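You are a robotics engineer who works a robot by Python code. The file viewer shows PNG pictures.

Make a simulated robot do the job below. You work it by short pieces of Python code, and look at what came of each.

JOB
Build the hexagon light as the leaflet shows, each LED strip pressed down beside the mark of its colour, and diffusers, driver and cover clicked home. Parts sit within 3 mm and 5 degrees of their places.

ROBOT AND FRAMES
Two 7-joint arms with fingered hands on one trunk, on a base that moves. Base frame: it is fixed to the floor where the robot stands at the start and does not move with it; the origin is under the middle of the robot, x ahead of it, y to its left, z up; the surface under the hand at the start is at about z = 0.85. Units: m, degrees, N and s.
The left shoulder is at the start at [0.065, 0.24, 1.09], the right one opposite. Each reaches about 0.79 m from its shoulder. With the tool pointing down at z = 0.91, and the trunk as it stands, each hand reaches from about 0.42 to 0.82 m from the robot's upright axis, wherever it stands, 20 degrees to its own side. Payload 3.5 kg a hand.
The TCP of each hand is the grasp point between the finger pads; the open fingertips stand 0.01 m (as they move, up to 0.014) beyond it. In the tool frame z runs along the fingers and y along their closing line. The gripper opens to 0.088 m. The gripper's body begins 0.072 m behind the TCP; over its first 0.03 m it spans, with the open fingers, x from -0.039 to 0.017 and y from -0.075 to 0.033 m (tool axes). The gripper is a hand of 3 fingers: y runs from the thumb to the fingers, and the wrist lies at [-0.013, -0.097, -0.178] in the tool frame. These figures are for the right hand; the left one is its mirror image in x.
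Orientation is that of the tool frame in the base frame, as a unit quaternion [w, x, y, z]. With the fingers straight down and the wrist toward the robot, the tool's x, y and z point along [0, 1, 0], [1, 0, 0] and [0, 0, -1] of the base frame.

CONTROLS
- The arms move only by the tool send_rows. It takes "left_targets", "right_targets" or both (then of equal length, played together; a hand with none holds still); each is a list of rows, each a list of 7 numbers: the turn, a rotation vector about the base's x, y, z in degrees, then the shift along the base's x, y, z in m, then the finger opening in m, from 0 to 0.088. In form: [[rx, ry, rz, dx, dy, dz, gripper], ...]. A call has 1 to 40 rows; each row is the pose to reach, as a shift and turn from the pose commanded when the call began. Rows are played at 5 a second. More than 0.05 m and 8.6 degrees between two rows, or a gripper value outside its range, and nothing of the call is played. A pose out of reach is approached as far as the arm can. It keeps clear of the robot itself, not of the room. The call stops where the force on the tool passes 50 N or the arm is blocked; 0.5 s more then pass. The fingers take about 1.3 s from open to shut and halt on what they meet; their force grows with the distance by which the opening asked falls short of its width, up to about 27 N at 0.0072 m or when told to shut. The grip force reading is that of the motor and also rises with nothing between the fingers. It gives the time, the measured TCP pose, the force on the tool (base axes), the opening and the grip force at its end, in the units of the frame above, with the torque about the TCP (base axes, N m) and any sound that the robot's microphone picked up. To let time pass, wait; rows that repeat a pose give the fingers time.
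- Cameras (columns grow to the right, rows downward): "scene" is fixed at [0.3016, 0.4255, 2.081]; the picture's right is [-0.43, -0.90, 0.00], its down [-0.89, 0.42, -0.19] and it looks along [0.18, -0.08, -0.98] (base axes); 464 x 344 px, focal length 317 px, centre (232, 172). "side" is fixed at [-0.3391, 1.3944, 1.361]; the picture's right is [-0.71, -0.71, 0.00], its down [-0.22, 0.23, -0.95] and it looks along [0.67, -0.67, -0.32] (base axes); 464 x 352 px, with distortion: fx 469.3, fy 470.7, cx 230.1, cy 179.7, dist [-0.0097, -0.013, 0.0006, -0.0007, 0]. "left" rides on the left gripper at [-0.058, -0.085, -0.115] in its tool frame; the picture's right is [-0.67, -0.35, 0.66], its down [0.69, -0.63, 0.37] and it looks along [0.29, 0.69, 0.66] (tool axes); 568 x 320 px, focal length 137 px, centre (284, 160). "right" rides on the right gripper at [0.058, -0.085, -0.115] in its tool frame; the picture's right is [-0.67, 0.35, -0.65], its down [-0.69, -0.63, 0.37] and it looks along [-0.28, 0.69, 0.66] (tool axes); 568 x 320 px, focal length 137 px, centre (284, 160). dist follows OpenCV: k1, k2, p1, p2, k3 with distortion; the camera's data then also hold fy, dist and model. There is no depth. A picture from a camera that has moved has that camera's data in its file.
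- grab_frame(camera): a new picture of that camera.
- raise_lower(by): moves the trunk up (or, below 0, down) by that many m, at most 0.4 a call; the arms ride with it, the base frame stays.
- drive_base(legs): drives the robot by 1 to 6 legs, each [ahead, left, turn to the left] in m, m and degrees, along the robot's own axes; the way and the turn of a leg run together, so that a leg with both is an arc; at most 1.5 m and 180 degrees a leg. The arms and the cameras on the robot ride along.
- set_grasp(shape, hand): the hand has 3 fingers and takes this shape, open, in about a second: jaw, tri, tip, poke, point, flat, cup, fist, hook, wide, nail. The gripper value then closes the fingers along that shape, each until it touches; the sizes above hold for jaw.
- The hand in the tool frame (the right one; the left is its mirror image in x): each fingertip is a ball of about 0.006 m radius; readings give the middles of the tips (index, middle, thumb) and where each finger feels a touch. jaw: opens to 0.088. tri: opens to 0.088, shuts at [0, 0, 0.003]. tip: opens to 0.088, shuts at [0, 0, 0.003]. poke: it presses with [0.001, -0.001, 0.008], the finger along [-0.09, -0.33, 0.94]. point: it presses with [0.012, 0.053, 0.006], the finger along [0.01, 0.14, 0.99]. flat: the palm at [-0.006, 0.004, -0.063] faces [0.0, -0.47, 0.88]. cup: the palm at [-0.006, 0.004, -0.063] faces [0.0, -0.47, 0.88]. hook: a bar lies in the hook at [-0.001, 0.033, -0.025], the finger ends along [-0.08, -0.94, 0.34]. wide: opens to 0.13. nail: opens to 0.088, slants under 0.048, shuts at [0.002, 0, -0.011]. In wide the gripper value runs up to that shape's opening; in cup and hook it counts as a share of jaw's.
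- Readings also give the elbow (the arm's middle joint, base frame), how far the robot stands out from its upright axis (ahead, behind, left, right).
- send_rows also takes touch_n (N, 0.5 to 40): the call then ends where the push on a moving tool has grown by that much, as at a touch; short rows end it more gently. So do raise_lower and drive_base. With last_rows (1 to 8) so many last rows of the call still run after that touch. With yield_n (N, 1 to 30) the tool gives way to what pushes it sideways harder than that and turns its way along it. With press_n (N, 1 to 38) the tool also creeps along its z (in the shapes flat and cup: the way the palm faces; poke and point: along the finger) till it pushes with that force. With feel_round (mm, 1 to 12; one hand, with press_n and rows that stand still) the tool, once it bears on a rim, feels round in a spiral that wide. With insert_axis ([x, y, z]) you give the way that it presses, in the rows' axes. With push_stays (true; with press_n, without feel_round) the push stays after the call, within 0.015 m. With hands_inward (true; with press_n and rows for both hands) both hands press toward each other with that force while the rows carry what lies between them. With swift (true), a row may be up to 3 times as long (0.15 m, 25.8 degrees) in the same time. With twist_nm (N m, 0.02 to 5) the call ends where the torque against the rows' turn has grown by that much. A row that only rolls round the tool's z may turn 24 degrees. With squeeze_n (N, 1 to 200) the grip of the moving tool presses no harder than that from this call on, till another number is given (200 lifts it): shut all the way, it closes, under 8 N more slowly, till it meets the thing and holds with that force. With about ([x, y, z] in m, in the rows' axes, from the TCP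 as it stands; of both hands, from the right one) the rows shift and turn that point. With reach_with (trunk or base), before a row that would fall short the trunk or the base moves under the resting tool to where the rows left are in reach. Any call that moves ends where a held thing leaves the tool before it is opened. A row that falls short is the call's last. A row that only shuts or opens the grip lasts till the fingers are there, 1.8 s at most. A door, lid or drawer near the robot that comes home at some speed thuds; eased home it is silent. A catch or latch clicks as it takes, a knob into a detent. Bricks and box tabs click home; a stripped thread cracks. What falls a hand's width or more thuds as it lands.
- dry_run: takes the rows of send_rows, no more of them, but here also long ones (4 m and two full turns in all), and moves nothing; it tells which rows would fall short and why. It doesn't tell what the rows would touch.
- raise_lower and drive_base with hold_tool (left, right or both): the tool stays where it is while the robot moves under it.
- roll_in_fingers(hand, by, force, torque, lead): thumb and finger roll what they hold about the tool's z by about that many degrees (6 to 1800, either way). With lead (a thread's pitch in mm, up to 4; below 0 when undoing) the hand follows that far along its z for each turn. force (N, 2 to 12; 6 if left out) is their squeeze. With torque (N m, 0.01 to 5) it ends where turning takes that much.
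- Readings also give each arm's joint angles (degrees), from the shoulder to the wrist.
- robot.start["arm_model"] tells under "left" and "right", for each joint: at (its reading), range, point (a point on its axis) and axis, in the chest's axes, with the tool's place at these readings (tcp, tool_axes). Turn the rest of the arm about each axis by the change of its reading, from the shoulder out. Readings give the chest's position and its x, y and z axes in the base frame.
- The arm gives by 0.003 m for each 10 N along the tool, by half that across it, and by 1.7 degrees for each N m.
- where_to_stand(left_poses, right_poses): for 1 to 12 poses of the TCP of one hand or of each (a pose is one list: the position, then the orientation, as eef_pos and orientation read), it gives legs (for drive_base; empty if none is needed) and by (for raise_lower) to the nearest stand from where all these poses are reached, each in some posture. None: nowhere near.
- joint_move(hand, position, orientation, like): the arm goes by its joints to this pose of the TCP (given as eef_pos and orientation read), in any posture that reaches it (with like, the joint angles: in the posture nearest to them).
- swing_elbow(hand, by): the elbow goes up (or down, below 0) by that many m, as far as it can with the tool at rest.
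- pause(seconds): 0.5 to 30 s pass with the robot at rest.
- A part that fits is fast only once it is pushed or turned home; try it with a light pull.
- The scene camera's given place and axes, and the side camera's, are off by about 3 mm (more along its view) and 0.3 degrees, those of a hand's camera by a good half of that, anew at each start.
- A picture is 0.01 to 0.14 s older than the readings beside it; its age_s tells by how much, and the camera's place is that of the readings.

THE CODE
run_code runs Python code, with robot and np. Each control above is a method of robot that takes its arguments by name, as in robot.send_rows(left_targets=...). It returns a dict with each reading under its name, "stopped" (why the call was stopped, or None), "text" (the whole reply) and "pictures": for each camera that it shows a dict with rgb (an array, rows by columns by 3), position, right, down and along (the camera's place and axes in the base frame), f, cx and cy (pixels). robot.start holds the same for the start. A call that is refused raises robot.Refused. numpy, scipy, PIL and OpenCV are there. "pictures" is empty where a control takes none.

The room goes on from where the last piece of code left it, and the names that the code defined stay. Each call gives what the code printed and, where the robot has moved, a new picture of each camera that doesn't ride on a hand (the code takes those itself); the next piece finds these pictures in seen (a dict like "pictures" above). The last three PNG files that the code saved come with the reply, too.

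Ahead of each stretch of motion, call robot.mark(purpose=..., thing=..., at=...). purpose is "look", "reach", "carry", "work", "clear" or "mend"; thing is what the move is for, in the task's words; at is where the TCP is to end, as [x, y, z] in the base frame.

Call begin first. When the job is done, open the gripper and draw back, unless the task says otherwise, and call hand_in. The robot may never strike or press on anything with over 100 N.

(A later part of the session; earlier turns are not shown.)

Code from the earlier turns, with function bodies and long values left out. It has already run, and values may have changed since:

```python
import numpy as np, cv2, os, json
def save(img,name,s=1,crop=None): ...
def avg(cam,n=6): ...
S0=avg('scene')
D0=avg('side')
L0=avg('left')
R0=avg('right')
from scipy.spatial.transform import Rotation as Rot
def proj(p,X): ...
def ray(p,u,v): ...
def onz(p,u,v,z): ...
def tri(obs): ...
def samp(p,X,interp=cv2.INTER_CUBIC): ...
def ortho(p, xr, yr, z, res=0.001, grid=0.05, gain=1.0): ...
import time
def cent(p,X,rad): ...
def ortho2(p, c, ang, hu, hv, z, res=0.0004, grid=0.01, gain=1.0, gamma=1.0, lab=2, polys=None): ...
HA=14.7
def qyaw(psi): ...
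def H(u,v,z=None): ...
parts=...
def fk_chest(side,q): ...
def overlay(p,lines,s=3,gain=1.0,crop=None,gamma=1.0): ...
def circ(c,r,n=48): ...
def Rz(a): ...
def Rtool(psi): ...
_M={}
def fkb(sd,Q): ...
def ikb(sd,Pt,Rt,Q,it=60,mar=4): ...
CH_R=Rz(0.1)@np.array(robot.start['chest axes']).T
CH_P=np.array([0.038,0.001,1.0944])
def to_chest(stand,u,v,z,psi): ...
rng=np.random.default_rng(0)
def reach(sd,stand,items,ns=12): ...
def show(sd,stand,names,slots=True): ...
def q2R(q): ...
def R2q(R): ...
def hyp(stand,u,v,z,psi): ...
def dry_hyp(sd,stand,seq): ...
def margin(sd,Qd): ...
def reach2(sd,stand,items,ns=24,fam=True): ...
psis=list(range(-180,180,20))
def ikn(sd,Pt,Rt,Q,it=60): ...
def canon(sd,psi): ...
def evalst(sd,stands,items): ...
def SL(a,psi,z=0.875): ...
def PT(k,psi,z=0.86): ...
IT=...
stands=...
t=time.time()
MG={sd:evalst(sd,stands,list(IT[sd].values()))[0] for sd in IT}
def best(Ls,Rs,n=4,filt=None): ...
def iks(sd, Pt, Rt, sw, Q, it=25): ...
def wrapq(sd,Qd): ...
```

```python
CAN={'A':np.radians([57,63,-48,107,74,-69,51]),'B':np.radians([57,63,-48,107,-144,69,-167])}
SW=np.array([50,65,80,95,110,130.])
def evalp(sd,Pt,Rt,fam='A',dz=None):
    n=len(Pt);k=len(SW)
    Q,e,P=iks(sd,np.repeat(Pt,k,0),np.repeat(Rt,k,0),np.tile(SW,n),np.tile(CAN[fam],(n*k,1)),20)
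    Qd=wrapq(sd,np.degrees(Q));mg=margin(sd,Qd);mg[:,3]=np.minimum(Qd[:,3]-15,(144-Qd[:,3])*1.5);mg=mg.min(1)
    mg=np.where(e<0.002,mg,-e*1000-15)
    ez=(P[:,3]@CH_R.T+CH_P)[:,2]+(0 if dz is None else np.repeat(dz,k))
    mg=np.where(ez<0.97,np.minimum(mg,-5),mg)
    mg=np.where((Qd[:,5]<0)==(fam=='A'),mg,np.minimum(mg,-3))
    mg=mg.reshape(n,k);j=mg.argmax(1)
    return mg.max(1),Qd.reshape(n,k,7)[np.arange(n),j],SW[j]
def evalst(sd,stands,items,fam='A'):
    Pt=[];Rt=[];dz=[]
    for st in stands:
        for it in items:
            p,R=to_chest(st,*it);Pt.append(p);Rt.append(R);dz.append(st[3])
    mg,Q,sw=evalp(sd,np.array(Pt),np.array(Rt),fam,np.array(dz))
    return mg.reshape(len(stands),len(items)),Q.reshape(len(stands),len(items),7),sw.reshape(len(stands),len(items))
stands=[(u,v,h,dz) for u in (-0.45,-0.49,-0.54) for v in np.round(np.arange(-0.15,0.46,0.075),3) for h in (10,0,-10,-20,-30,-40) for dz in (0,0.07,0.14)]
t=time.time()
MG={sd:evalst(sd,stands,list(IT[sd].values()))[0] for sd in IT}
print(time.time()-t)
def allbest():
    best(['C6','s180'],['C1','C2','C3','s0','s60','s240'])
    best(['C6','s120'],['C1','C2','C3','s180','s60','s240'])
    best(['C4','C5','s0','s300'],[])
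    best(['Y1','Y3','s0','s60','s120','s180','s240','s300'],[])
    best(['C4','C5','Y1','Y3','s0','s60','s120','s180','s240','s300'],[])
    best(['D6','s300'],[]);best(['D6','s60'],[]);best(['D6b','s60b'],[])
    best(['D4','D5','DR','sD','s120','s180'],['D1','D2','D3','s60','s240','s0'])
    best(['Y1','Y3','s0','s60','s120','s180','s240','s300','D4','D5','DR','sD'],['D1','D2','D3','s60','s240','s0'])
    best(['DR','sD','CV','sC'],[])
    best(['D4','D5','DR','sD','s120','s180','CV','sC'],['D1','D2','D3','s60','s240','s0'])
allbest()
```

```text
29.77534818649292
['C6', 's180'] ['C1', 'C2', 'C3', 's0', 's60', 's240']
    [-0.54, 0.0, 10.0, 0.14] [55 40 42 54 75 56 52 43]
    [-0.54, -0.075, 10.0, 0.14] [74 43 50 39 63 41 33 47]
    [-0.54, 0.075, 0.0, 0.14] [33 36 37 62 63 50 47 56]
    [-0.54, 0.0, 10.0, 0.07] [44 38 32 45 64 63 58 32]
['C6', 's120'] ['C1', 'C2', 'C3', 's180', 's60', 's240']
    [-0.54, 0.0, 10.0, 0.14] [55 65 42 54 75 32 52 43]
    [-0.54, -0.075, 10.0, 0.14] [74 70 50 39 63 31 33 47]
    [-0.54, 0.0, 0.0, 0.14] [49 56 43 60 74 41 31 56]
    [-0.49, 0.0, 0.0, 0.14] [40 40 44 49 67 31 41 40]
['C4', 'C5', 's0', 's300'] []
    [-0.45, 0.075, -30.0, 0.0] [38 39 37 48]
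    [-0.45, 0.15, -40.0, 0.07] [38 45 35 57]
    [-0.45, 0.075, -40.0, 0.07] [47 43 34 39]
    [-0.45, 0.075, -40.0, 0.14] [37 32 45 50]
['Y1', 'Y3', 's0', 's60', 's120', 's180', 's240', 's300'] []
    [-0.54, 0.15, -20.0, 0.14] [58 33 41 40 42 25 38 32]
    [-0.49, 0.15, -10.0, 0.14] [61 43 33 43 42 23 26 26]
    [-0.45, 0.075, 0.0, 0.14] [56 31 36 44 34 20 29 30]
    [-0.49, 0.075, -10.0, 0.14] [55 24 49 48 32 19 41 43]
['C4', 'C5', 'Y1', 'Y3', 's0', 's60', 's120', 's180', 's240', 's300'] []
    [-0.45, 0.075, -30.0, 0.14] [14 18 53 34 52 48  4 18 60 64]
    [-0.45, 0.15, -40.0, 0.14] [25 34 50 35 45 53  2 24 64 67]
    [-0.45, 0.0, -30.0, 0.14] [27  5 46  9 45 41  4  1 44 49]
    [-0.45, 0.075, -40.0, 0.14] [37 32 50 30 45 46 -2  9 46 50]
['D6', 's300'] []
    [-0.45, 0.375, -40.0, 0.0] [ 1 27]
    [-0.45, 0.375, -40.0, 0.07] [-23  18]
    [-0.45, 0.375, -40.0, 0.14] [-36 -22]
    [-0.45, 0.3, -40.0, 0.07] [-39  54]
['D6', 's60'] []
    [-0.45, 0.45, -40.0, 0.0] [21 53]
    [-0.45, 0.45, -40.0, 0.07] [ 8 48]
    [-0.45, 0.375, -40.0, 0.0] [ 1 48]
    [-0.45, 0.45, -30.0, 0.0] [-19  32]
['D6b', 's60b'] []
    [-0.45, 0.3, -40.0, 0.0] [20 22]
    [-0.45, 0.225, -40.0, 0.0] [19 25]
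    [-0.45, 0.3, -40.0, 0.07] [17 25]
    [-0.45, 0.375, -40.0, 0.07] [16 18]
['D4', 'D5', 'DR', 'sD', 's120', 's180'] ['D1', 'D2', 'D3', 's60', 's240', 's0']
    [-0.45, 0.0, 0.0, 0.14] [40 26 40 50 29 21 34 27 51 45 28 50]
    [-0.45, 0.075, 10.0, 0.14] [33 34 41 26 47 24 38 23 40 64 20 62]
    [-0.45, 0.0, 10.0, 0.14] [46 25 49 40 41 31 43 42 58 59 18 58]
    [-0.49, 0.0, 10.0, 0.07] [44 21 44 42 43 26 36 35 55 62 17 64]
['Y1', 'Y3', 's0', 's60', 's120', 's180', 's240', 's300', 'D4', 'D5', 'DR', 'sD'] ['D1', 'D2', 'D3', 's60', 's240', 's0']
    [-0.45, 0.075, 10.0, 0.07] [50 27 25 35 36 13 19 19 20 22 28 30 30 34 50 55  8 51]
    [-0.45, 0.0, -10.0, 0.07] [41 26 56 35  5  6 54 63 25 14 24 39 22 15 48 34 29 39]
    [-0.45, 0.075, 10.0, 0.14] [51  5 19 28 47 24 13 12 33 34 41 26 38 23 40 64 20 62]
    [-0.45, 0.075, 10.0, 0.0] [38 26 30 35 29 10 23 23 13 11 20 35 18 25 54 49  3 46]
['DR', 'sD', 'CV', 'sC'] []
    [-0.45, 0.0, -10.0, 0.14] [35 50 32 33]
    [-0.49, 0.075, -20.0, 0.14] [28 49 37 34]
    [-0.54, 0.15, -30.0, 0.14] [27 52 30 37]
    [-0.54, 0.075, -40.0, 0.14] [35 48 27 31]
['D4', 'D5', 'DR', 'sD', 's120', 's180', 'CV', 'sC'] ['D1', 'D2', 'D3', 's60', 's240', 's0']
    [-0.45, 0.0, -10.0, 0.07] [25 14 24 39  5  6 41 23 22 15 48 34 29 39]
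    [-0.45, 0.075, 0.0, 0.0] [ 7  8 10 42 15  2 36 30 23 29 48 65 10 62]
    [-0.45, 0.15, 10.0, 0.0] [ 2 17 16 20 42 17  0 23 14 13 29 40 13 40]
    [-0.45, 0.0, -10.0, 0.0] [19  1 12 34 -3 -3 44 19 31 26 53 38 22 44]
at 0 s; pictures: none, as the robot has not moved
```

```python
src=r'''
import numpy as np, cv2, scipy.sparse as sp, scipy.sparse.linalg as spl
from scipy.spatial.transform import Rotation as Rot
from PIL import Image, ImageDraw
SS=4
def prism(name,poly,z0,z1,R=np.eye(3),t=np.zeros(3)):
    P=np.asarray(poly,float)
    if np.sum(P[:,0]*np.roll(P[:,1],-1)-P[:,1]*np.roll(P[:,0],-1))<0: P=P[::-1]
    n=len(P); T=np.c_[P,np.full(n,z1)]@R.T+t; B=np.c_[P,np.full(n,z0)]@R.T+t
    F=[(name+'.t',T,R[:,2])]
    if z1-z0>3e-4:
        for i in range(n):
            j=(i+1)%n; d=P[j]-P[i]
            F.append((name+'.%d'%(i if n<9 else i*4//n),np.array([B[i],B[j],T[j],T[i]]),R@np.array([d[1],-d[0],0])))
    return F
def rect(x0,x1,y0,y1): return [(x0,y0),(x1,y0),(x1,y1),(x0,y1)]
def ngon(r,n,a0=0): return [(r*np.cos(a0+2*np.pi*i/n),r*np.sin(a0+2*np.pi*i/n)) for i in range(n)]
def clipp(C,pl):
    d=C@pl[:3]+pl[3]
    if (d>=0).all(): return C
    if (d<0).all(): return None
    out=[]
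    for i in range(len(C)):
        j=(i+1)%len(C)
        if d[i]>=0: out.append(C[i])
        if (d[i]>=0)!=(d[j]>=0): out.append(C[i]+(C[j]-C[i])*d[i]/(d[i]-d[j]))
    return np.array(out)
def raster(p,faces,box,ids):
    x0,y0,x1,y1=box; W=(x1-x0)*SS;Hh=(y1-y0)*SS
    ID=np.zeros((Hh,W),np.int16); Z=np.zeros((Hh,W),np.float32)
    M=np.array([p['right'],p['down'],p['along']]); f=p['f'];fy=p.get('fy',f);cx=p['cx'];cy=p['cy'];pos=p['position']
    pls=np.array([[1,0,-(x0-3-cx)/f,0],[-1,0,(x1+3-cx)/f,0],[0,1,-(y0-3-cy)/fy,0],[0,-1,(y1+3-cy)/fy,0]])
    for name,V,nrm in faces:
        dd=(V[0]-pos)@nrm
        if dd>=-1e-12: continue
        C=(V-pos)@M.T
        if (C@pls[:,:3].T<0).any():
            for pl in pls:
                C=clipp(C,pl)
                if C is None: break
            if C is None or len(C)<3: continue
        x=C[:,0]/C[:,2];y=C[:,1]/C[:,2]
        if 'dist' in p:
            k1,k2,p1,p2,k3=p['dist']; r2=x*x+y*y; g=1+k1*r2+k2*r2*r2
            x,y=x*g+2*p1*x*y+p2*(r2+2*x*x), y*g+p1*(r2+2*y*y)+2*p2*x*y
        u=(cx+f*x-x0)*SS-0.5; v=(cy+fy*y-y0)*SS-0.5
        b0=max(int(np.ceil(v.min())),0);b1=min(int(np.floor(v.max())),Hh-1)
        if b1<b0: continue
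        rows=np.arange(b0,b1+1)[:,None]
        u2=np.roll(u,-1);v2=np.roll(v,-1); dv=v2-v; dv[np.abs(dv)<1e-9]=1e-9
        s=(rows-v)/dv; ok=(s>=0)&(s<=1); xx=u+s*(u2-u)
        lo=np.maximum(np.ceil(np.where(ok,xx,1e9).min(1)),0); hi=np.minimum(np.floor(np.where(ok,xx,-1e9).max(1)),W-1)
        cnt=np.maximum(hi-lo+1,0).astype(np.int64); N=cnt.sum()
        if N==0: continue
        lo=np.minimum(lo,W).astype(np.int64)
        rr=np.repeat(rows[:,0],cnt); cc=np.arange(N)-np.repeat(np.cumsum(cnt)-cnt-lo,cnt)
        nc=M@nrm/dd
        iz=(nc[0]/f/SS)*cc+(nc[1]/fy/SS)*rr+(nc[0]*(0.5/SS+x0-cx)/f+nc[1]*(0.5/SS+y0-cy)/fy+nc[2])
        k=rr*W+cc; m=iz>Z.ravel()[k]; k=k[m]
        Z.ravel()[k]=iz[m]; ID.ravel()[k]=ids.setdefault(name,len(ids)+1)
    return ID
def camcorr(p,c):
    M=np.array([p['right'],p['down'],p['along']]).T
    q=dict(p); q['position']=p['position']+M@np.asarray(c[:3])*1e-3
    M=M@Rot.from_rotvec(np.radians(c[3:6])).as_matrix(); q['right'],q['down'],q['along']=M.T
    return q
SIG0=0.45; SIG=0.7
def gk(s):
    k=np.exp(-0.5*(np.arange(-2,3)/s)**2); return k/k.sum()
def bmat(h,w,s):
    k=gk(s)
    def one(n):
        A=sp.diags([np.full(n-abs(o),k[o+2]) for o in range(-2,3)],range(-2,3)).tocsr(); return sp.diags(1/np.asarray(A.sum(1))[:,0])@A
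    return sp.kron(one(h),one(w)).tocsr()
def cover(ID,nid):
    Hh,W=ID.shape;h=Hh//SS;w=W//SS
    B=ID.reshape(h,SS,w,SS).transpose(0,2,1,3).reshape(h*w,SS*SS)
    un=(B==B[:,:1]).all(1); i1=np.nonzero(un)[0]; i2=np.nonzero(~un)[0]
    r=np.r_[i1,np.repeat(i2,SS*SS)]; c=np.r_[B[i1,0],B[i2].ravel()].astype(int); d=np.r_[np.ones(len(i1)),np.full(len(i2)*SS*SS,1/SS/SS)]
    k=c<nid
    return sp.csr_matrix((d[k],(r[k],c[k])),shape=(h*w,nid))
class View:
    def __init__(s,p,cam,build,box,mask=None,focus=None,tile=20,name='',wt=1.0,band=3):
        s.p=p;s.cam=cam;s.build=build;s.box=box;s.mask=mask;s.focus=focus;s.tile=tile;s.name=name;s.ids={};s.wt=wt;s.band=band
        x0,y0,x1,y1=box; s.h=y1-y0;s.w=x1-x0
        s.raw=np.asarray(p['rgb'],float)[y0:y1,x0:x1]
    def campose(s,P):
        c=np.array([P.get(s.cam+'c%d'%i,0)+P.get(s.name+'e%d'%i,0) for i in range(6)]); return camcorr(s.p,c)
    def rend(s,P): return raster(s.campose(P),s.build(P),s.box,s.ids)
    def lin(s,P,steps,sig=SIG):
        ID=s.rend(P); nid=len(s.ids)+1; h,w=s.h,s.w
        if getattr(s,'sig',None)!=sig:
            s.sig=sig
            if sig<=0.9: s.B=bmat(h,w,np.hypot(sig,SIG0)); s.I=bmat(h,w,sig)@s.raw.reshape(-1,3)
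            else: b=bmat(h,w,sig/1.41); s.B=bmat(h,w,np.hypot(sig/1.41,SIG0))@b; s.I=b@(b@s.raw.reshape(-1,3))
        foc=np.zeros(nid,bool); ign=np.zeros(nid,bool)
        for n,i in s.ids.items():
            ign[i]=n.startswith('X'); foc[i]=(s.focus is None or n.startswith(s.focus)) and not ign[i]
        E=np.zeros(ID.shape,bool); F=foc[ID]
        E[:-1]|=(ID[:-1]!=ID[1:])&(F[:-1]|F[1:]); E[:,:-1]|=(ID[:,:-1]!=ID[:,1:])&(F[:,:-1]|F[:,1:])
        E=E.reshape(h,SS,w,SS).any((1,3)).astype(np.uint8)
        k=2*(s.band+(1 if sig>0.9 else 0))+1
        E=cv2.dilate(E,cv2.getStructuringElement(cv2.MORPH_ELLIPSE,(k,k)))>0
        if ign.any(): E&=~(cv2.dilate(ign[ID].reshape(h,SS,w,SS).any((1,3)).astype(np.uint8),np.ones((3,3)))>0)
        E[:2]=E[-2:]=False;E[:,:2]=E[:,-2:]=False
        if s.mask is not None: x0,y0,x1,y1=s.box; E&=~s.mask[y0:y1,x0:x1]
        idx=np.nonzero(E.ravel())[0]; s.idx=idx; s.ID=ID
        if len(idx)<20: return None
        Bm=s.B[idx]; C=(Bm@cover(ID,nid)).tocoo()
        yy,xx=np.divmod(idx,w); gx=xx/s.tile;gy=yy/s.tile; ix=gx.astype(int);iy=gy.astype(int);fx=gx-ix;fy=gy-iy; nx=w//s.tile+2;ny=h//s.tile+2
        hats=[(iy*nx+ix,(1-fx)*(1-fy)),(iy*nx+ix+1,fx*(1-fy)),((iy+1)*nx+ix,(1-fx)*fy),((iy+1)*nx+ix+1,fx*fy)]
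        nn=nx*ny+1
        r=np.tile(C.row,5); c=np.concatenate([C.col*nn+a[C.row] for a,b in hats]+[C.col*nn+nn-1]); d=np.concatenate([C.data*b[C.row] for a,b in hats]+[C.data])
        uc,ci=np.unique(c,return_inverse=True); A=sp.csr_matrix((d,(r,ci)),shape=(len(idx),len(uc)))
        I=s.I[idx]; mean=I.mean(0); I=I-mean
        lam=np.where(uc%nn==nn-1,0.15,0.6); wt=np.ones(len(idx))
        for it in range(3):
            AW=sp.diags(wt)@A; lu=spl.splu((A.T@AW+sp.diags(lam)).tocsc()); col=lu.solve(AW.T@I)
            res=I-A@col; rn=np.sqrt((res**2).mean(1)); sc=max(np.median(rn)*1.5,1.2)
            if it<2: wt=1/(1+(rn/(3*sc))**2)
        s.res=res;s.model=A@col+mean;s.rms=float(np.sqrt((wt*rn**2).sum()/wt.sum()));s.sc=sc
        tab=np.zeros((nid*nn,3));tab[uc]=col
        names=[];Js=[]
        for k,st in steps.items():
            Pp=dict(P);Pp[k]=P.get(k,0)+st;Pm=dict(P);Pm[k]=P.get(k,0)-st
            Ip=s.rend(Pp);Im=s.rend(Pm)
            ch=np.nonzero((Ip!=Im).ravel())[0]
            if len(ch)==0: continue
            a=Ip.ravel()[ch].astype(int);b=Im.ravel()[ch].astype(int); ok=(a<nid)&(b<nid); ch=ch[ok];a=a[ok];b=b[ok]
            px=(ch//(w*SS))//SS*w+(ch%(w*SS))//SS
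            D=sp.csr_matrix((np.r_[np.ones(len(a)),-np.ones(len(a))]/SS/SS/(2*st),(np.r_[px,px],np.r_[a,b])),shape=(h*w,nid))
            D=(Bm@D).tocoo()
            cc=tab[D.col*nn+nn-1]+sum(tab[D.col*nn+a_[D.row]]*b_[D.row,None] for a_,b_ in hats)
            J=np.stack([np.bincount(D.row,D.data*cc[:,q],len(idx)) for q in range(3)],1)
            names.append(k);Js.append(J)
        if not names: return [],np.zeros((0,0)),np.zeros(0)
        J=np.stack(Js,2); n=len(names)
        Jf=J.reshape(len(idx),-1); Jp=(Jf-A@lu.solve(AW.T@Jf)).reshape(-1,3,n)
        wq=s.wt*wt/(3*12*s.rms**2)
        Jw=(J*wq[:,None,None]).reshape(-1,n)
        Hs=Jw.T@Jp.reshape(-1,n); Hs=(Hs+Hs.T)/2
        return names,Hs,Jw.T@res.ravel()
    def pic(s,P,sc=5,gain=1.5,gamma=0.8):
        ID=s.rend(P); size=(s.w*sc,s.h*sc)
        im=cv2.resize(s.raw.astype(np.float32),size,interpolation=cv2.INTER_CUBIC); im=255*np.clip(im*gain/255,0,1)**gamma
        Ib=cv2.resize(ID,size,interpolation=cv2.INTER_NEAREST)
        E=np.zeros(Ib.shape,bool);E[:-1]|=Ib[:-1]!=Ib[1:];E[:,:-1]|=Ib[:,:-1]!=Ib[:,1:]
        im[E]=0.45*im[E]+0.55*np.array([255,0,0])
        if s.mask is not None:
            x0,y0,x1,y1=s.box; m=cv2.resize(s.mask[y0:y1,x0:x1].astype(np.uint8),size,interpolation=cv2.INTER_NEAREST)>0; im[m]*=[0.8,0.8,1.0]
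        return Image.fromarray(im.astype(np.uint8))
def fit(views,P,free,iters=4,sigs=None,verbose=True,extra=None,maxstep=6):
    # free: name -> (step, prior mean, prior sigma)
    P=dict(P); N=list(free); ix={k:i for i,k in enumerate(N)}
    for it in range(iters):
        Hs=np.diag([1/free[k][2]**2 for k in N]); g=np.array([(free[k][1]-P.get(k,0))/free[k][2]**2 for k in N])
        for v in views:
            own=[k for k in N if not(k[-2:-1] in 'ce' and k[-1].isdigit() and len(k)>2)]
            if hasattr(v,'uses'): own=[k for k in own if v.uses(k)]
            cams=[i for i in range(6) if v.cam+'c%d'%i in free or v.name+'e%d'%i in free]
            st={k:free[k][0] for k in own}; st.update({v.cam+'c%d'%i:(0.4 if i<3 else 0.1)*getattr(v,'cs',1) for i in cams})
            o=v.lin(P,st,sigs[min(it,len(sigs)-1)] if sigs else SIG)
            if o is None: continue
            nm,h,b=o; T=np.zeros((len(nm),len(N)))
            for j,k in enumerate(nm):
                if k in ix: T[j,ix[k]]=1
                if k.startswith(v.cam+'c') and v.name+'e'+k[-1] in ix: T[j,ix[v.name+'e'+k[-1]]]=1
            Hs+=T.T@h@T; g+=T.T@b
        d=np.linalg.solve(Hs,g); stp=np.array([free[k][0] for k in N]); d=d/max(1,np.abs(d/stp).max()/maxstep)
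        for k,x in zip(N,d): P[k]=P.get(k,0)+x
        if verbose: print(it,'max step',round(float(np.abs(d/stp).max()),2),[round(getattr(v,'rms',0),1) for v in views])
    sd=np.sqrt(np.abs(np.diag(np.linalg.inv(Hs))))
    return P,dict(zip(N,sd))
'''
open('vis.py','w').write(src); exec(src)
P0=dict(hx=505.6,hy=267.0,ha=14.7,zt=850.,zp=863.,ap=157.5,ri=104.5,ro=144.5,rwi=3.,rwo=3.,rl=45.,rhi=2.5,rho=5.,mr=152.,mw=4.,ml=22.5,bt=57.5,br0=111.,br1=143.,bh=13.,
        du=50.,dw=18.5,dl=41.,dh=4.,dg=12.,cr=11.,chh=14.,chr=4.)
def hexRT(P): return Rz(P['ha']),np.array([P['hx'],P['hy'],P['zp']])*1e-3
def base_faces(P):
    R,t=hexRT(P); m=1e-3; F=prism('B.plate',ngon(P['ap']*m/np.cos(np.pi/6),6,np.pi/6),(P['zt']-P['zp'])*m,0,R,t); T=np.tan(np.pi/6)
    for k in range(6):
        Rk=R@Rz(60*k)
        F+=prism('B.ri%d'%k,np.array(rect(P['ri']-P['rwi']/2,P['ri']+P['rwi']/2,-P['rl'],P['rl']))*m,0,P['rhi']*m,Rk,t)
        F+=prism('B.ro%d'%k,np.array(rect(P['ro']-P['rwo']/2,P['ro']+P['rwo']/2,-P['rl'],P['rl']))*m,0,P['rho']*m,Rk,t)
        F+=prism('B.m%d'%k,np.array(rect(P['mr']-P['mw'],P['mr']+P['mw'],-P['ml'],P['ml']))*m,0,0.00025,Rk,t)
        for sg in (1,-1):
            f=prism('B.b%d%d'%(k,sg),np.array([(P['br0'],sg*P['bt']),(P['br1'],sg*P['bt']),(P['br1'],sg*P['br1']*T),(P['br0'],sg*P['br0']*T)])*m,0,P['bh']*m,Rk,t)
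            f[0]=('B.bt%d'%((k+(sg>0))%6),)+f[0][1:]; F+=f
    u,w,l,g=P['du'],P['dw'],P['dl'],P['dg']
    for sg in (1,-1):
        for j,r in enumerate([rect(u-w-3,u+w+3,sg*l,sg*(l+3)),rect(u-w-3,u-w,sg*g,sg*l),rect(u+w,u+w+3,sg*g,sg*l)]):
            f=prism('B.d%d%d'%(sg,j),np.array(r)*m,0,P['dh']*m,R,t); f[0]=('B.dt%d'%sg,)+f[0][1:];F+=f
        F+=prism('B.g%d'%sg,np.array(rect(u-9,u+9,sg*24,sg*32))*m,0,0.00025,R,t)
    F+=prism('B.c',ngon(P['cr']*m,16),0,P['chh']*m,R,t); F+=prism('B.ch',ngon(P['chr']*m,12),P['chh']*m,P['chh']*m+1e-4,R,t)
    return F
def polymask(shape,polys):
    m=np.zeros(shape[:2],np.uint8)
    for pl in polys: cv2.fillPoly(m,[np.round(np.array(pl)).astype(np.int32)],1)
    return m>0
mS=polymask(S0['rgb'].shape,[[(225,200),(243,200),(256,225),(230,230)]])
V0=[View(L0,'L',base_faces,(295,78,445,200),name='L0'),View(R0,'R',base_faces,(0,4,240,185),name='R0'),View(S0,'S',base_faces,(195,120,298,222),mS,name='S0'),View(D0,'D',base_faces,(228,162,356,216),name='D0')]
for v in V0[2:]: v.cs=2
def camfree(c,sp_,sr): return {c+'c%d'%i:((0.4,0,sp_) if i<3 else (0.1,0,sr)) for i in range(6)}
free={'hx':(0.5,505.6,10),'hy':(0.5,267,10),'ha':(0.2,14.7,2),'zp':(0.5,863,5)}
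for c,a,b in (('L',1.7,0.17),('R',1.7,0.17),('S',4,0.3),('D',4,0.3)): free.update(camfree(c,a,b))
t=time.time()
P1,sd=fit(V0,P0,free,6,sigs=[1.6,1.6,1.6,1.2,0.7]); print(time.time()-t)
print({k:(round(P1[k],2),round(sd[k],2)) for k in free})
V0[0].pic(P1,8).save('a.png');V0[1].pic(P1,6).save('b.png')
```

```text
0 max step 5.61 [2.3, 3.6, 2.1, 2.7]
1 max step 6.0 [2.1, 2.7, 1.9, 2.6]
2 max step 6.0 [2.0, 2.1, 2.0, 2.5]
3 max step 3.88 [2.4, 2.3, 2.3, 3.1]
4 max step 2.84 [3.3, 3.1, 3.1, 4.5]
5 max step 2.87 [3.2, 3.0, 3.0, 4.3]
24.957578420639038
{'hx': (np.float64(505.29), np.float64(0.18)), 'hy': (np.float64(268.29), np.float64(0.19)), 'ha': (np.float64(14.97), np.float64(0.04)), 'zp': (np.float64(862.03), np.float64(0.15)), 'Lc0': (np.float64(0.9), np.float64(0.37)), 'Lc1': (np.float64(-0.57), np.float64(0.28)), 'Lc2': (np.float64(0.98), np.float64(0.23)), 'Lc3': (np.float64(-0.15), np.float64(0.04)), 'Lc4': (np.float64(0.04), np.float64(0.05)), 'Lc5': (np.float64(0.01), np.float64(0.05)), 'Rc0': (np.float64(-1.95), np.float64(0.24)), 'Rc1': (np.float64(1.55), np.float64(0.29)), 'Rc2': (np.float64(-0.65), np.float64(0.22)), 'Rc3': (np.float64(-0.28), np.float64(0.04)), 'Rc4': (np.float64(-0.18), np.float64(0.03)), 'Rc5': (np.float64(-0.17), np.float64(0.04)), 'Sc0': (np.float64(-8.45), np.float64(0.43)), 'Sc1': (np.float64(1.76), np.float64(0.5)), 'Sc2': (np.float64(0.03), np.float64(0.76)), 'Sc3': (np.float64(0.09), np.float64(0.03)), 'Sc4': (np.float64(0.38), np.float64(0.02)), 'Sc5': (np.float64(-0.17), np.float64(0.09)), 'Dc0': (np.float64(-4.36), np.float64(0.5)), 'Dc1': (np.float64(5.87), np.float64(0.27)), 'Dc2': (np.float64(6.88), np.float64(0.56)), 'Dc3': (np.float64(0.13), np.float64(0.01)), 'Dc4': (np.float64(0.22), np.float64(0.02)), 'Dc5': (np.float64(0.04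), np.float64(0.05))}
at 0 s; pictures: a.png, b.png
```

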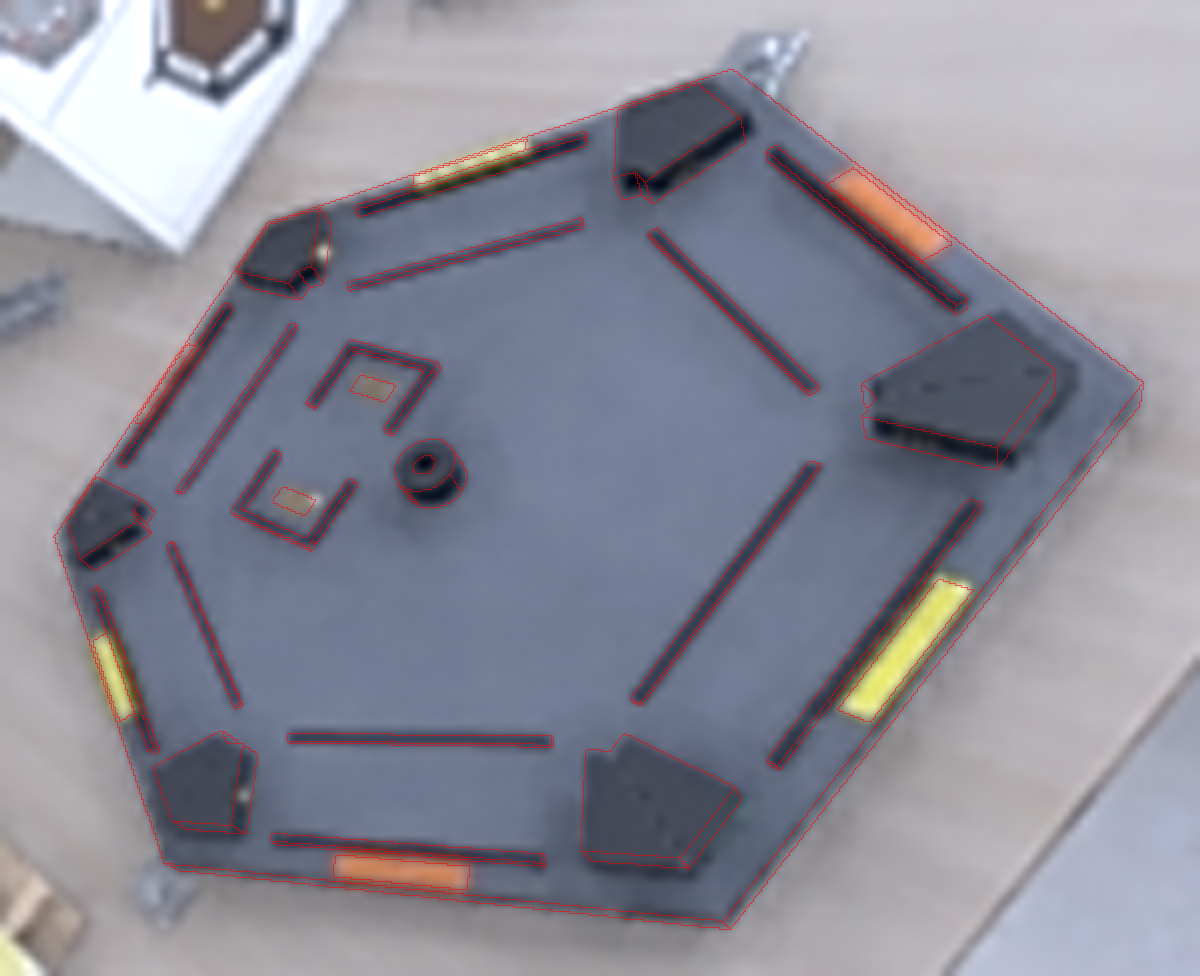

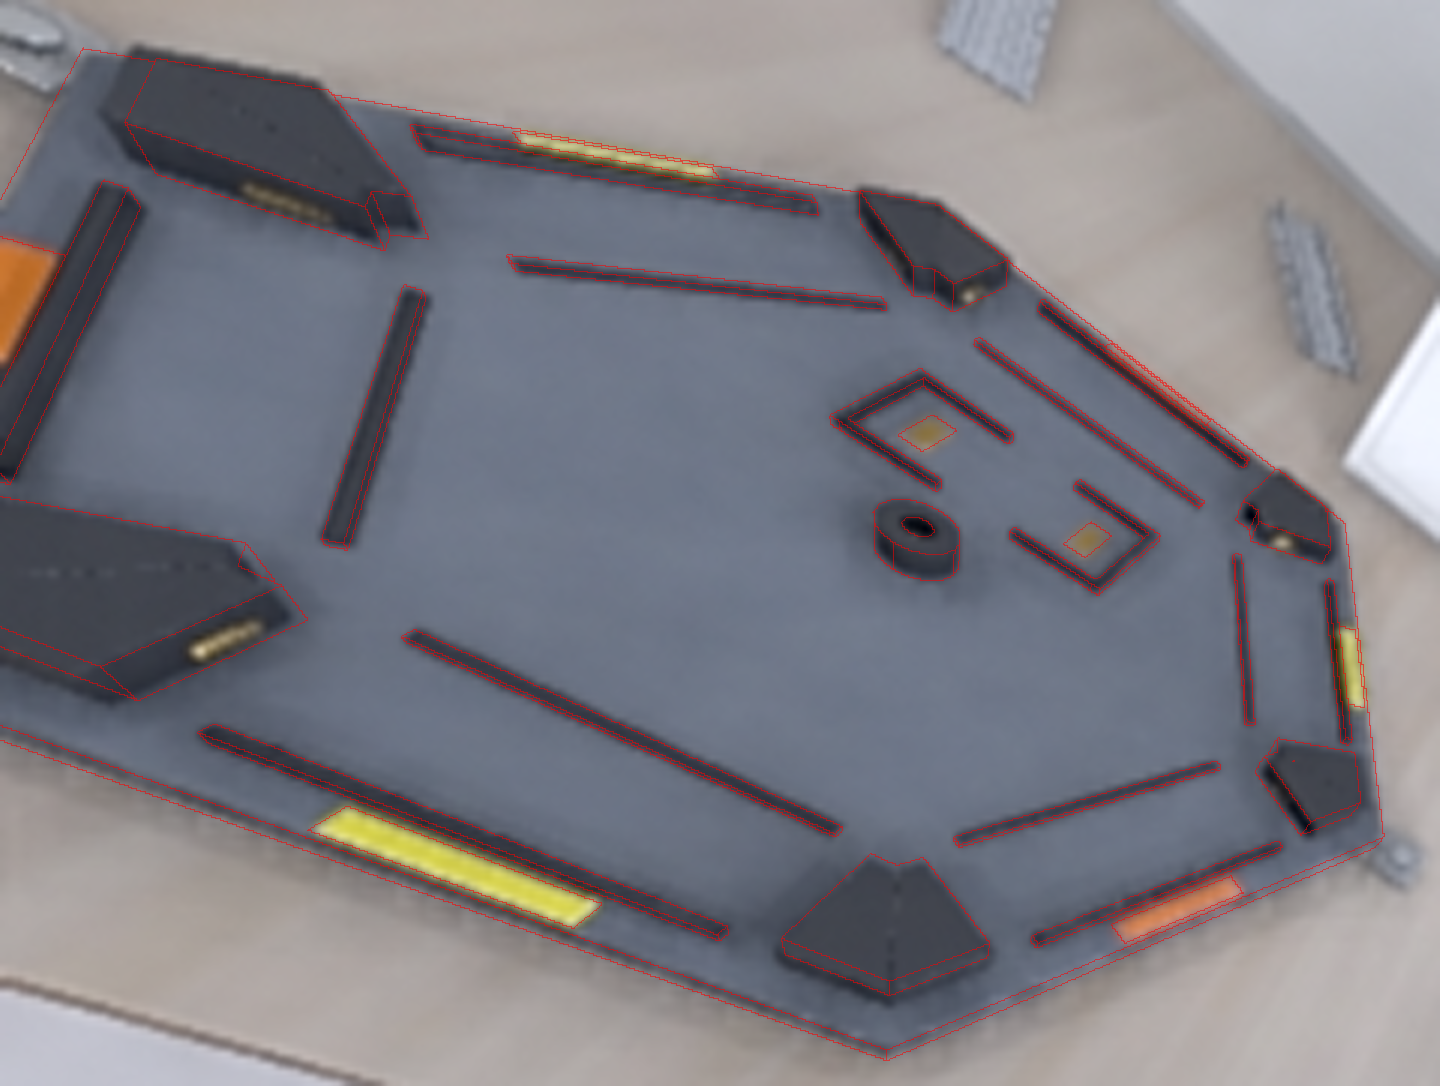

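```python
for v in V0[:2]: v.wt=0.3
for v in V0[2:]: v.wt=0.1
dims=['ap','ri','ro','rwi','rwo','rl','rhi','rho','mr','mw','ml','bt','br0','br1','bh','du','dw','dl','dh','dg','cr','chh']
free2=dict(free); free2.update({k:(0.4,P0[k],2.0) for k in dims}); free2['zt']=(0.5,850,3)
P1.update({'Sc%d'%i:0 for i in range(6)});P1.update({'Dc%d'%i:0 for i in range(6)}); P1['br1']=145.5;P1['br0']=112
t=time.time()
P1,sd=fit(V0,P1,free2,7,sigs=[1.6,1.2,0.8]); print(time.time()-t)
def pr(P,sd): print('  '.join('%s=%.2f(%.2f)'%(k,P[k],sd[k]) for k in sd))
pr(P1,sd)
V0[1].pic(P1,6).save('b.png')
```

```text
0 max step 4.63 [1.9, 1.6, 1.9, 2.9]
1 max step 3.97 [2.1, 1.7, 2.1, 2.8]
2 max step 2.03 [2.6, 2.1, 2.7, 3.7]
3 max step 1.8 [2.5, 2.0, 2.6, 3.2]
4 max step 1.52 [2.5, 2.0, 2.6, 3.1]
5 max step 1.13 [2.5, 2.0, 2.6, 3.1]
6 max step 1.04 [2.5, 2.0, 2.6, 3.1]
76.75098705291748
hx=506.11(0.37)  hy=268.68(0.37)  ha=15.01(0.07)  zp=864.07(0.35)  Lc0=0.14(0.63)  Lc1=-0.31(0.50)  Lc2=0.08(0.47)  Lc3=0.02(0.07)  Lc4=-0.11(0.07)  Lc5=-0.06(0.08)  Rc0=-1.47(0.41)  Rc1=1.25(0.45)  Rc2=-1.52(0.40)  Rc3=-0.10(0.06)  Rc4=-0.08(0.04)  Rc5=-0.06(0.06)  Sc0=-3.95(1.62)  Sc1=1.04(1.73)  Sc2=-0.07(2.23)  Sc3=0.10(0.09)  Sc4=0.14(0.09)  Sc5=-0.11(0.20)  Dc0=-3.67(1.18)  Dc1=5.59(0.61)  Dc2=0.67(1.42)  Dc3=0.21(0.03)  Dc4=0.12(0.06)  Dc5=0.08(0.11)  ap=156.90(0.22)  ri=104.10(0.15)  ro=144.48(0.19)  rwi=4.93(0.23)  rwo=5.13(0.22)  rl=45.30(0.23)  rhi=1.43(0.24)  rho=4.17(0.34)  mr=152.02(0.20)  mw=3.81(0.09)  ml=22.28(0.15)  bt=57.64(0.14)  br0=112.19(0.26)  br1=146.43(0.24)  bh=12.84(0.22)  du=49.25(0.34)  dw=18.40(0.23)  dl=40.15(0.29)  dh=5.51(0.59)  dg=12.17(0.54)  cr=11.30(0.31)  chh=14.40(0.70)  zt=851.25(0.71)
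at 0 s; pictures: b.png
```

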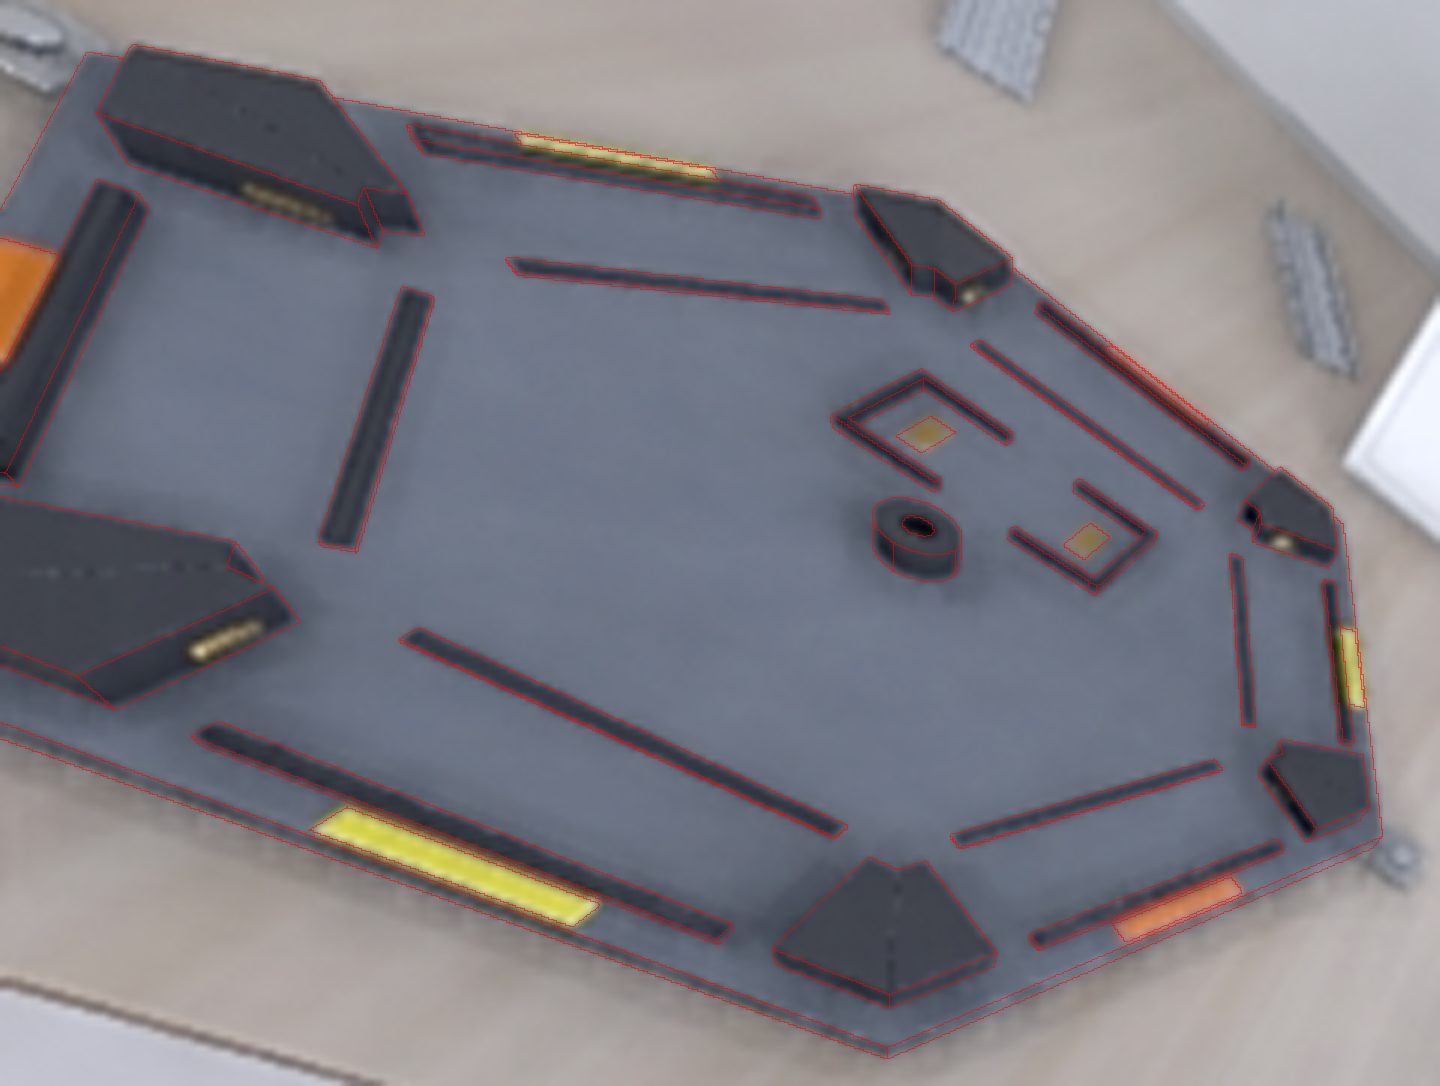

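```python
P=dict(P1)
P.update(cl=56.5,cf=17.5,ct=1.5,cwo=12.,cwt=1.5,ch=9., fl=56.5,fw=12.,fh=12.,ft=1.5, sl=56.,sw=9.5,st=2.,sz=20., vl=40.,vw=17.5,vh=20., ka=111.,kh=25.,kr=19.,kk=18.)
for k,(u,v,a) in parts.items():
    p=H(u,v); P[k+'_x']=p[0]*1000+0.5;P[k+'_y']=p[1]*1000+1.5;P[k+'_a']=a+HA;P[k+'_z']=0.
def shape(kind,n,P,R,t):
    m=1e-3;A=lambda r:np.array(r)*m
    if kind=='C':
        F=prism(n+'.b',A(rect(-P['cl'],P['cl'],-P['cwo']+P['cwt'],P['cwo']-P['cwt'])),0,P['ct']*m,R,t)
        for sg in (1,-1):
            F+=prism(n+'.f%d'%sg,A(rect(-P['cl'],P['cl'],sg*P['cwo'],sg*P['cf'])),0,P['ct']*m,R,t)
            F+=prism(n+'.w%d'%sg,A(rect(-P['cl'],P['cl'],sg*(P['cwo']-P['cwt']),sg*P['cwo'])),0,P['ch']*m,R,t)
        return F
    if kind=='D':
        F=prism(n+'.b',A(rect(-P['fl'],P['fl'],-P['fw'],P['fw'])),(P['fh']-P['ft'])*m,P['fh']*m,R,t)
        for sg in (1,-1): F+=prism(n+'.w%d'%sg,A(rect(-P['fl'],P['fl'],sg*(P['fw']-P['ft']),sg*P['fw'])),0,(P['fh']-P['ft'])*m,R,t)
        return F
    if kind=='V':
        F=prism(n+'.b',A(rect(-P['vl'],P['vl'],-P['vw'],P['vw'])),0,P['vh']*m,R,t)
        for sg in (1,-1): F+=prism(n+'.l%d'%sg,A(rect(sg*P.get('v0',25),sg*P.get('v1',34.5),-P.get('v2',12),P.get('v2',12))),P['vh']*m,P['vh']*m+2e-4,R,t)
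        return F
    if kind=='K':
        return prism(n+'.b',A(ngon(P['ka']/np.cos(np.pi/6),6)),0,P['kh']*m,R,t)+prism(n+'.k',A(ngon(P['kr'],24)),P['kh']*m,(P['kh']+P['kk'])*m,R,t)
    if kind=='S':
        return prism(n+'.b',A(rect(-P['sl'],P['sl'],-P['sw'],P['sw'])),0,P['st']*m,R,t)
def kind_of(n): return 'V' if n=='DR' else 'K' if n=='CV' else 'S' if n[0] in 'YO' else n[0]
def part_faces(n,P):
    kd=kind_of(n)
    t=np.array([P[n+'_x'],P[n+'_y'],P['zt']+P[n+'_z']+(P['sz'] if kd=='S' else 0)])*1e-3
    return shape(kd,n,P,Rz(P[n+'_a']),t)
DIMS={'C':['cl','cf','ct','cwo','cwt','ch'],'D':['fl','fw','fh','ft'],'V':['vl','vw','vh','v0','v1','v2'],'K':['ka','kh','kr','kk'],'S':['sl','sw','st','sz']}
def boxof(p,faces,pad=9):
    uv=proj(p,np.concatenate([f[1] for f in faces])); Hh,W=p['rgb'].shape[:2]
    uv=uv[~np.isnan(uv).any(1)]
    if len(uv)==0: return None
    b=(int(max(0,uv[:,0].min()-pad)),int(max(0,uv[:,1].min()-pad)),int(min(W,uv[:,0].max()+pad)),int(min(Hh,uv[:,1].max()+pad)))
    return b if b[2]-b[0]>8 and b[3]-b[1]>8 else None
def pview(p,cam,n,name,mask=None,wt=0.3,others=()):
    v=View(p,cam,lambda P:part_faces(n,P)+sum([part_faces(o,P) for o in others],[]),boxof(p,part_faces(n,P)),mask,focus=(n+'.',),name=name,wt=wt,tile=30)
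    v.uses=lambda k:k.startswith(n+'_') or k in DIMS[kind_of(n)] or k=='zt'; v.part=n
    return v
def pfree(n,P,s=4,sa=4): return {n+'_x':(0.5,P[n+'_x'],s),n+'_y':(0.5,P[n+'_y'],s),n+'_a':(0.6,P[n+'_a'],sa)}
def sheet(ims,W=1500):
    x=y=h=0;pos=[]
    for im in ims:
        if x+im.width>W and x>0: x=0;y+=h+4;h=0
        pos.append((x,y));x+=im.width+4;h=max(h,im.height)
    S=Image.new('RGB',(max(p[0]+i.width for p,i in zip(pos,ims)),y+h))
    for p,i in zip(pos,ims): S.paste(i,p)
    return S
mS2=polymask(S0['rgb'].shape,[[(322,130),(338,129),(350,140),(365,150),(350,170),(336,165),(335,145)]])
mR0=polymask(R0['rgb'].shape,[[(244,240),(246,222),(290,190),(300,240)]])
VC=[pview(L0,'L','C1','L0'),pview(L0,'L','C3','L0'),pview(L0,'L','C2','L0'),pview(L0,'L','C6','L0'),pview(L0,'L','C4','L0'),pview(R0,'R','C1','R0',mR0),pview(R0,'R','C4','R0'),pview(R0,'R','C5','R0')]
VC+=[pview(S0,'S',n,'S0',mS2,0.15) for n in ['C1','C2','C3','C4','C5','C6']]+[pview(D0,'D',n,'D0',None,0.15) for n in ['C1','C2','C3','C4','C5','C6']]
fr={}
for n in ['C1','C2','C3','C4','C5','C6']: fr.update(pfree(n,P))
Pc,sd=fit(VC,P,fr,4,sigs=[1.6,1.2,0.8])
fr.update({k:(0.3,P[k],1.5 if k not in('ct','cwt') else 0.3) for k in DIMS['C']})
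Pc,sd=fit(VC,Pc,fr,5,sigs=[0.7]);pr(Pc,sd)
sheet([v.pic(Pc,8,1.3,1) for v in VC[:8]]+[VC[-1].pic(Pc,8,1.3,1)]).save('a.png')
```

```text
0 max step 2.9 [3.3, 2.3, 9.5, 2.0, 1.4, 2.1, 1.7, 1.4, 2.6, 3.2, 2.0, 1.2, 1.5, 1.7, 3.8, 11.9, 2.3, 2.8, 3.1, 1.9]
1 max step 2.47 [4.3, 2.7, 10.1, 2.3, 1.6, 2.6, 1.9, 1.6, 3.1, 3.6, 2.5, 1.4, 1.8, 2.1, 4.7, 13.1, 2.7, 3.3, 3.8, 2.0]
2 max step 1.88 [5.8, 3.6, 9.7, 3.3, 2.0, 3.4, 2.1, 2.1, 3.7, 5.1, 3.5, 2.0, 2.5, 3.0, 6.2, 10.5, 4.0, 3.7, 4.5, 2.5]
3 max step 0.77 [5.8, 3.6, 8.3, 3.3, 2.0, 3.5, 2.1, 2.1, 3.7, 5.1, 3.4, 2.0, 2.4, 3.0, 6.1, 10.5, 4.0, 3.6, 4.4, 2.5]
0 max step 2.76 [6.2, 3.9, 8.6, 3.6, 2.1, 3.8, 2.3, 2.2, 4.1, 5.6, 3.7, 2.3, 2.8, 3.4, 6.7, 11.1, 4.5, 4.0, 4.6, 2.7]
1 max step 1.33 [5.9, 3.9, 7.9, 3.5, 2.0, 3.8, 2.2, 2.1, 4.0, 5.5, 3.5, 2.3, 2.8, 3.4, 6.6, 10.5, 4.3, 3.9, 4.5, 2.7]
2 max step 0.86 [5.7, 3.8, 7.8, 3.5, 2.0, 3.7, 2.1, 2.0, 3.9, 5.4, 3.4, 2.2, 2.7, 3.4, 6.6, 10.5, 4.3, 3.9, 4.6, 2.6]
3 max step 1.4 [5.6, 3.8, 7.9, 3.5, 2.0, 3.7, 2.1, 2.0, 3.9, 5.4, 3.4, 2.2, 2.7, 3.4, 6.5, 10.3, 4.3, 3.9, 4.5, 2.6]
4 max step 0.95 [5.6, 3.8, 8.0, 3.5, 2.0, 3.7, 2.1, 2.0, 3.9, 5.4, 3.3, 2.2, 2.7, 3.4, 6.4, 10.5, 4.2, 3.8, 4.5, 2.6]
C1_x=467.11(0.48)  C1_y=-38.20(0.46)  C1_a=26.94(0.38)  C2_x=486.77(0.77)  C2_y=-163.82(0.71)  C2_a=-41.52(0.62)  C3_x=638.94(0.68)  C3_y=-128.33(1.34)  C3_a=93.07(0.78)  C4_x=816.79(1.24)  C4_y=352.43(1.24)  C4_a=50.17(0.87)  C5_x=773.25(1.25)  C5_y=514.08(1.10)  C5_a=37.88(0.89)  C6_x=246.29(0.56)  C6_y=674.72(0.91)  C6_a=100.99(0.61)  cl=57.04(0.41)  cf=19.21(0.50)  ct=2.00(0.25)  cwo=11.80(0.20)  cwt=1.97(0.25)  ch=9.63(0.39)
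at 0 s; pictures: a.png
```

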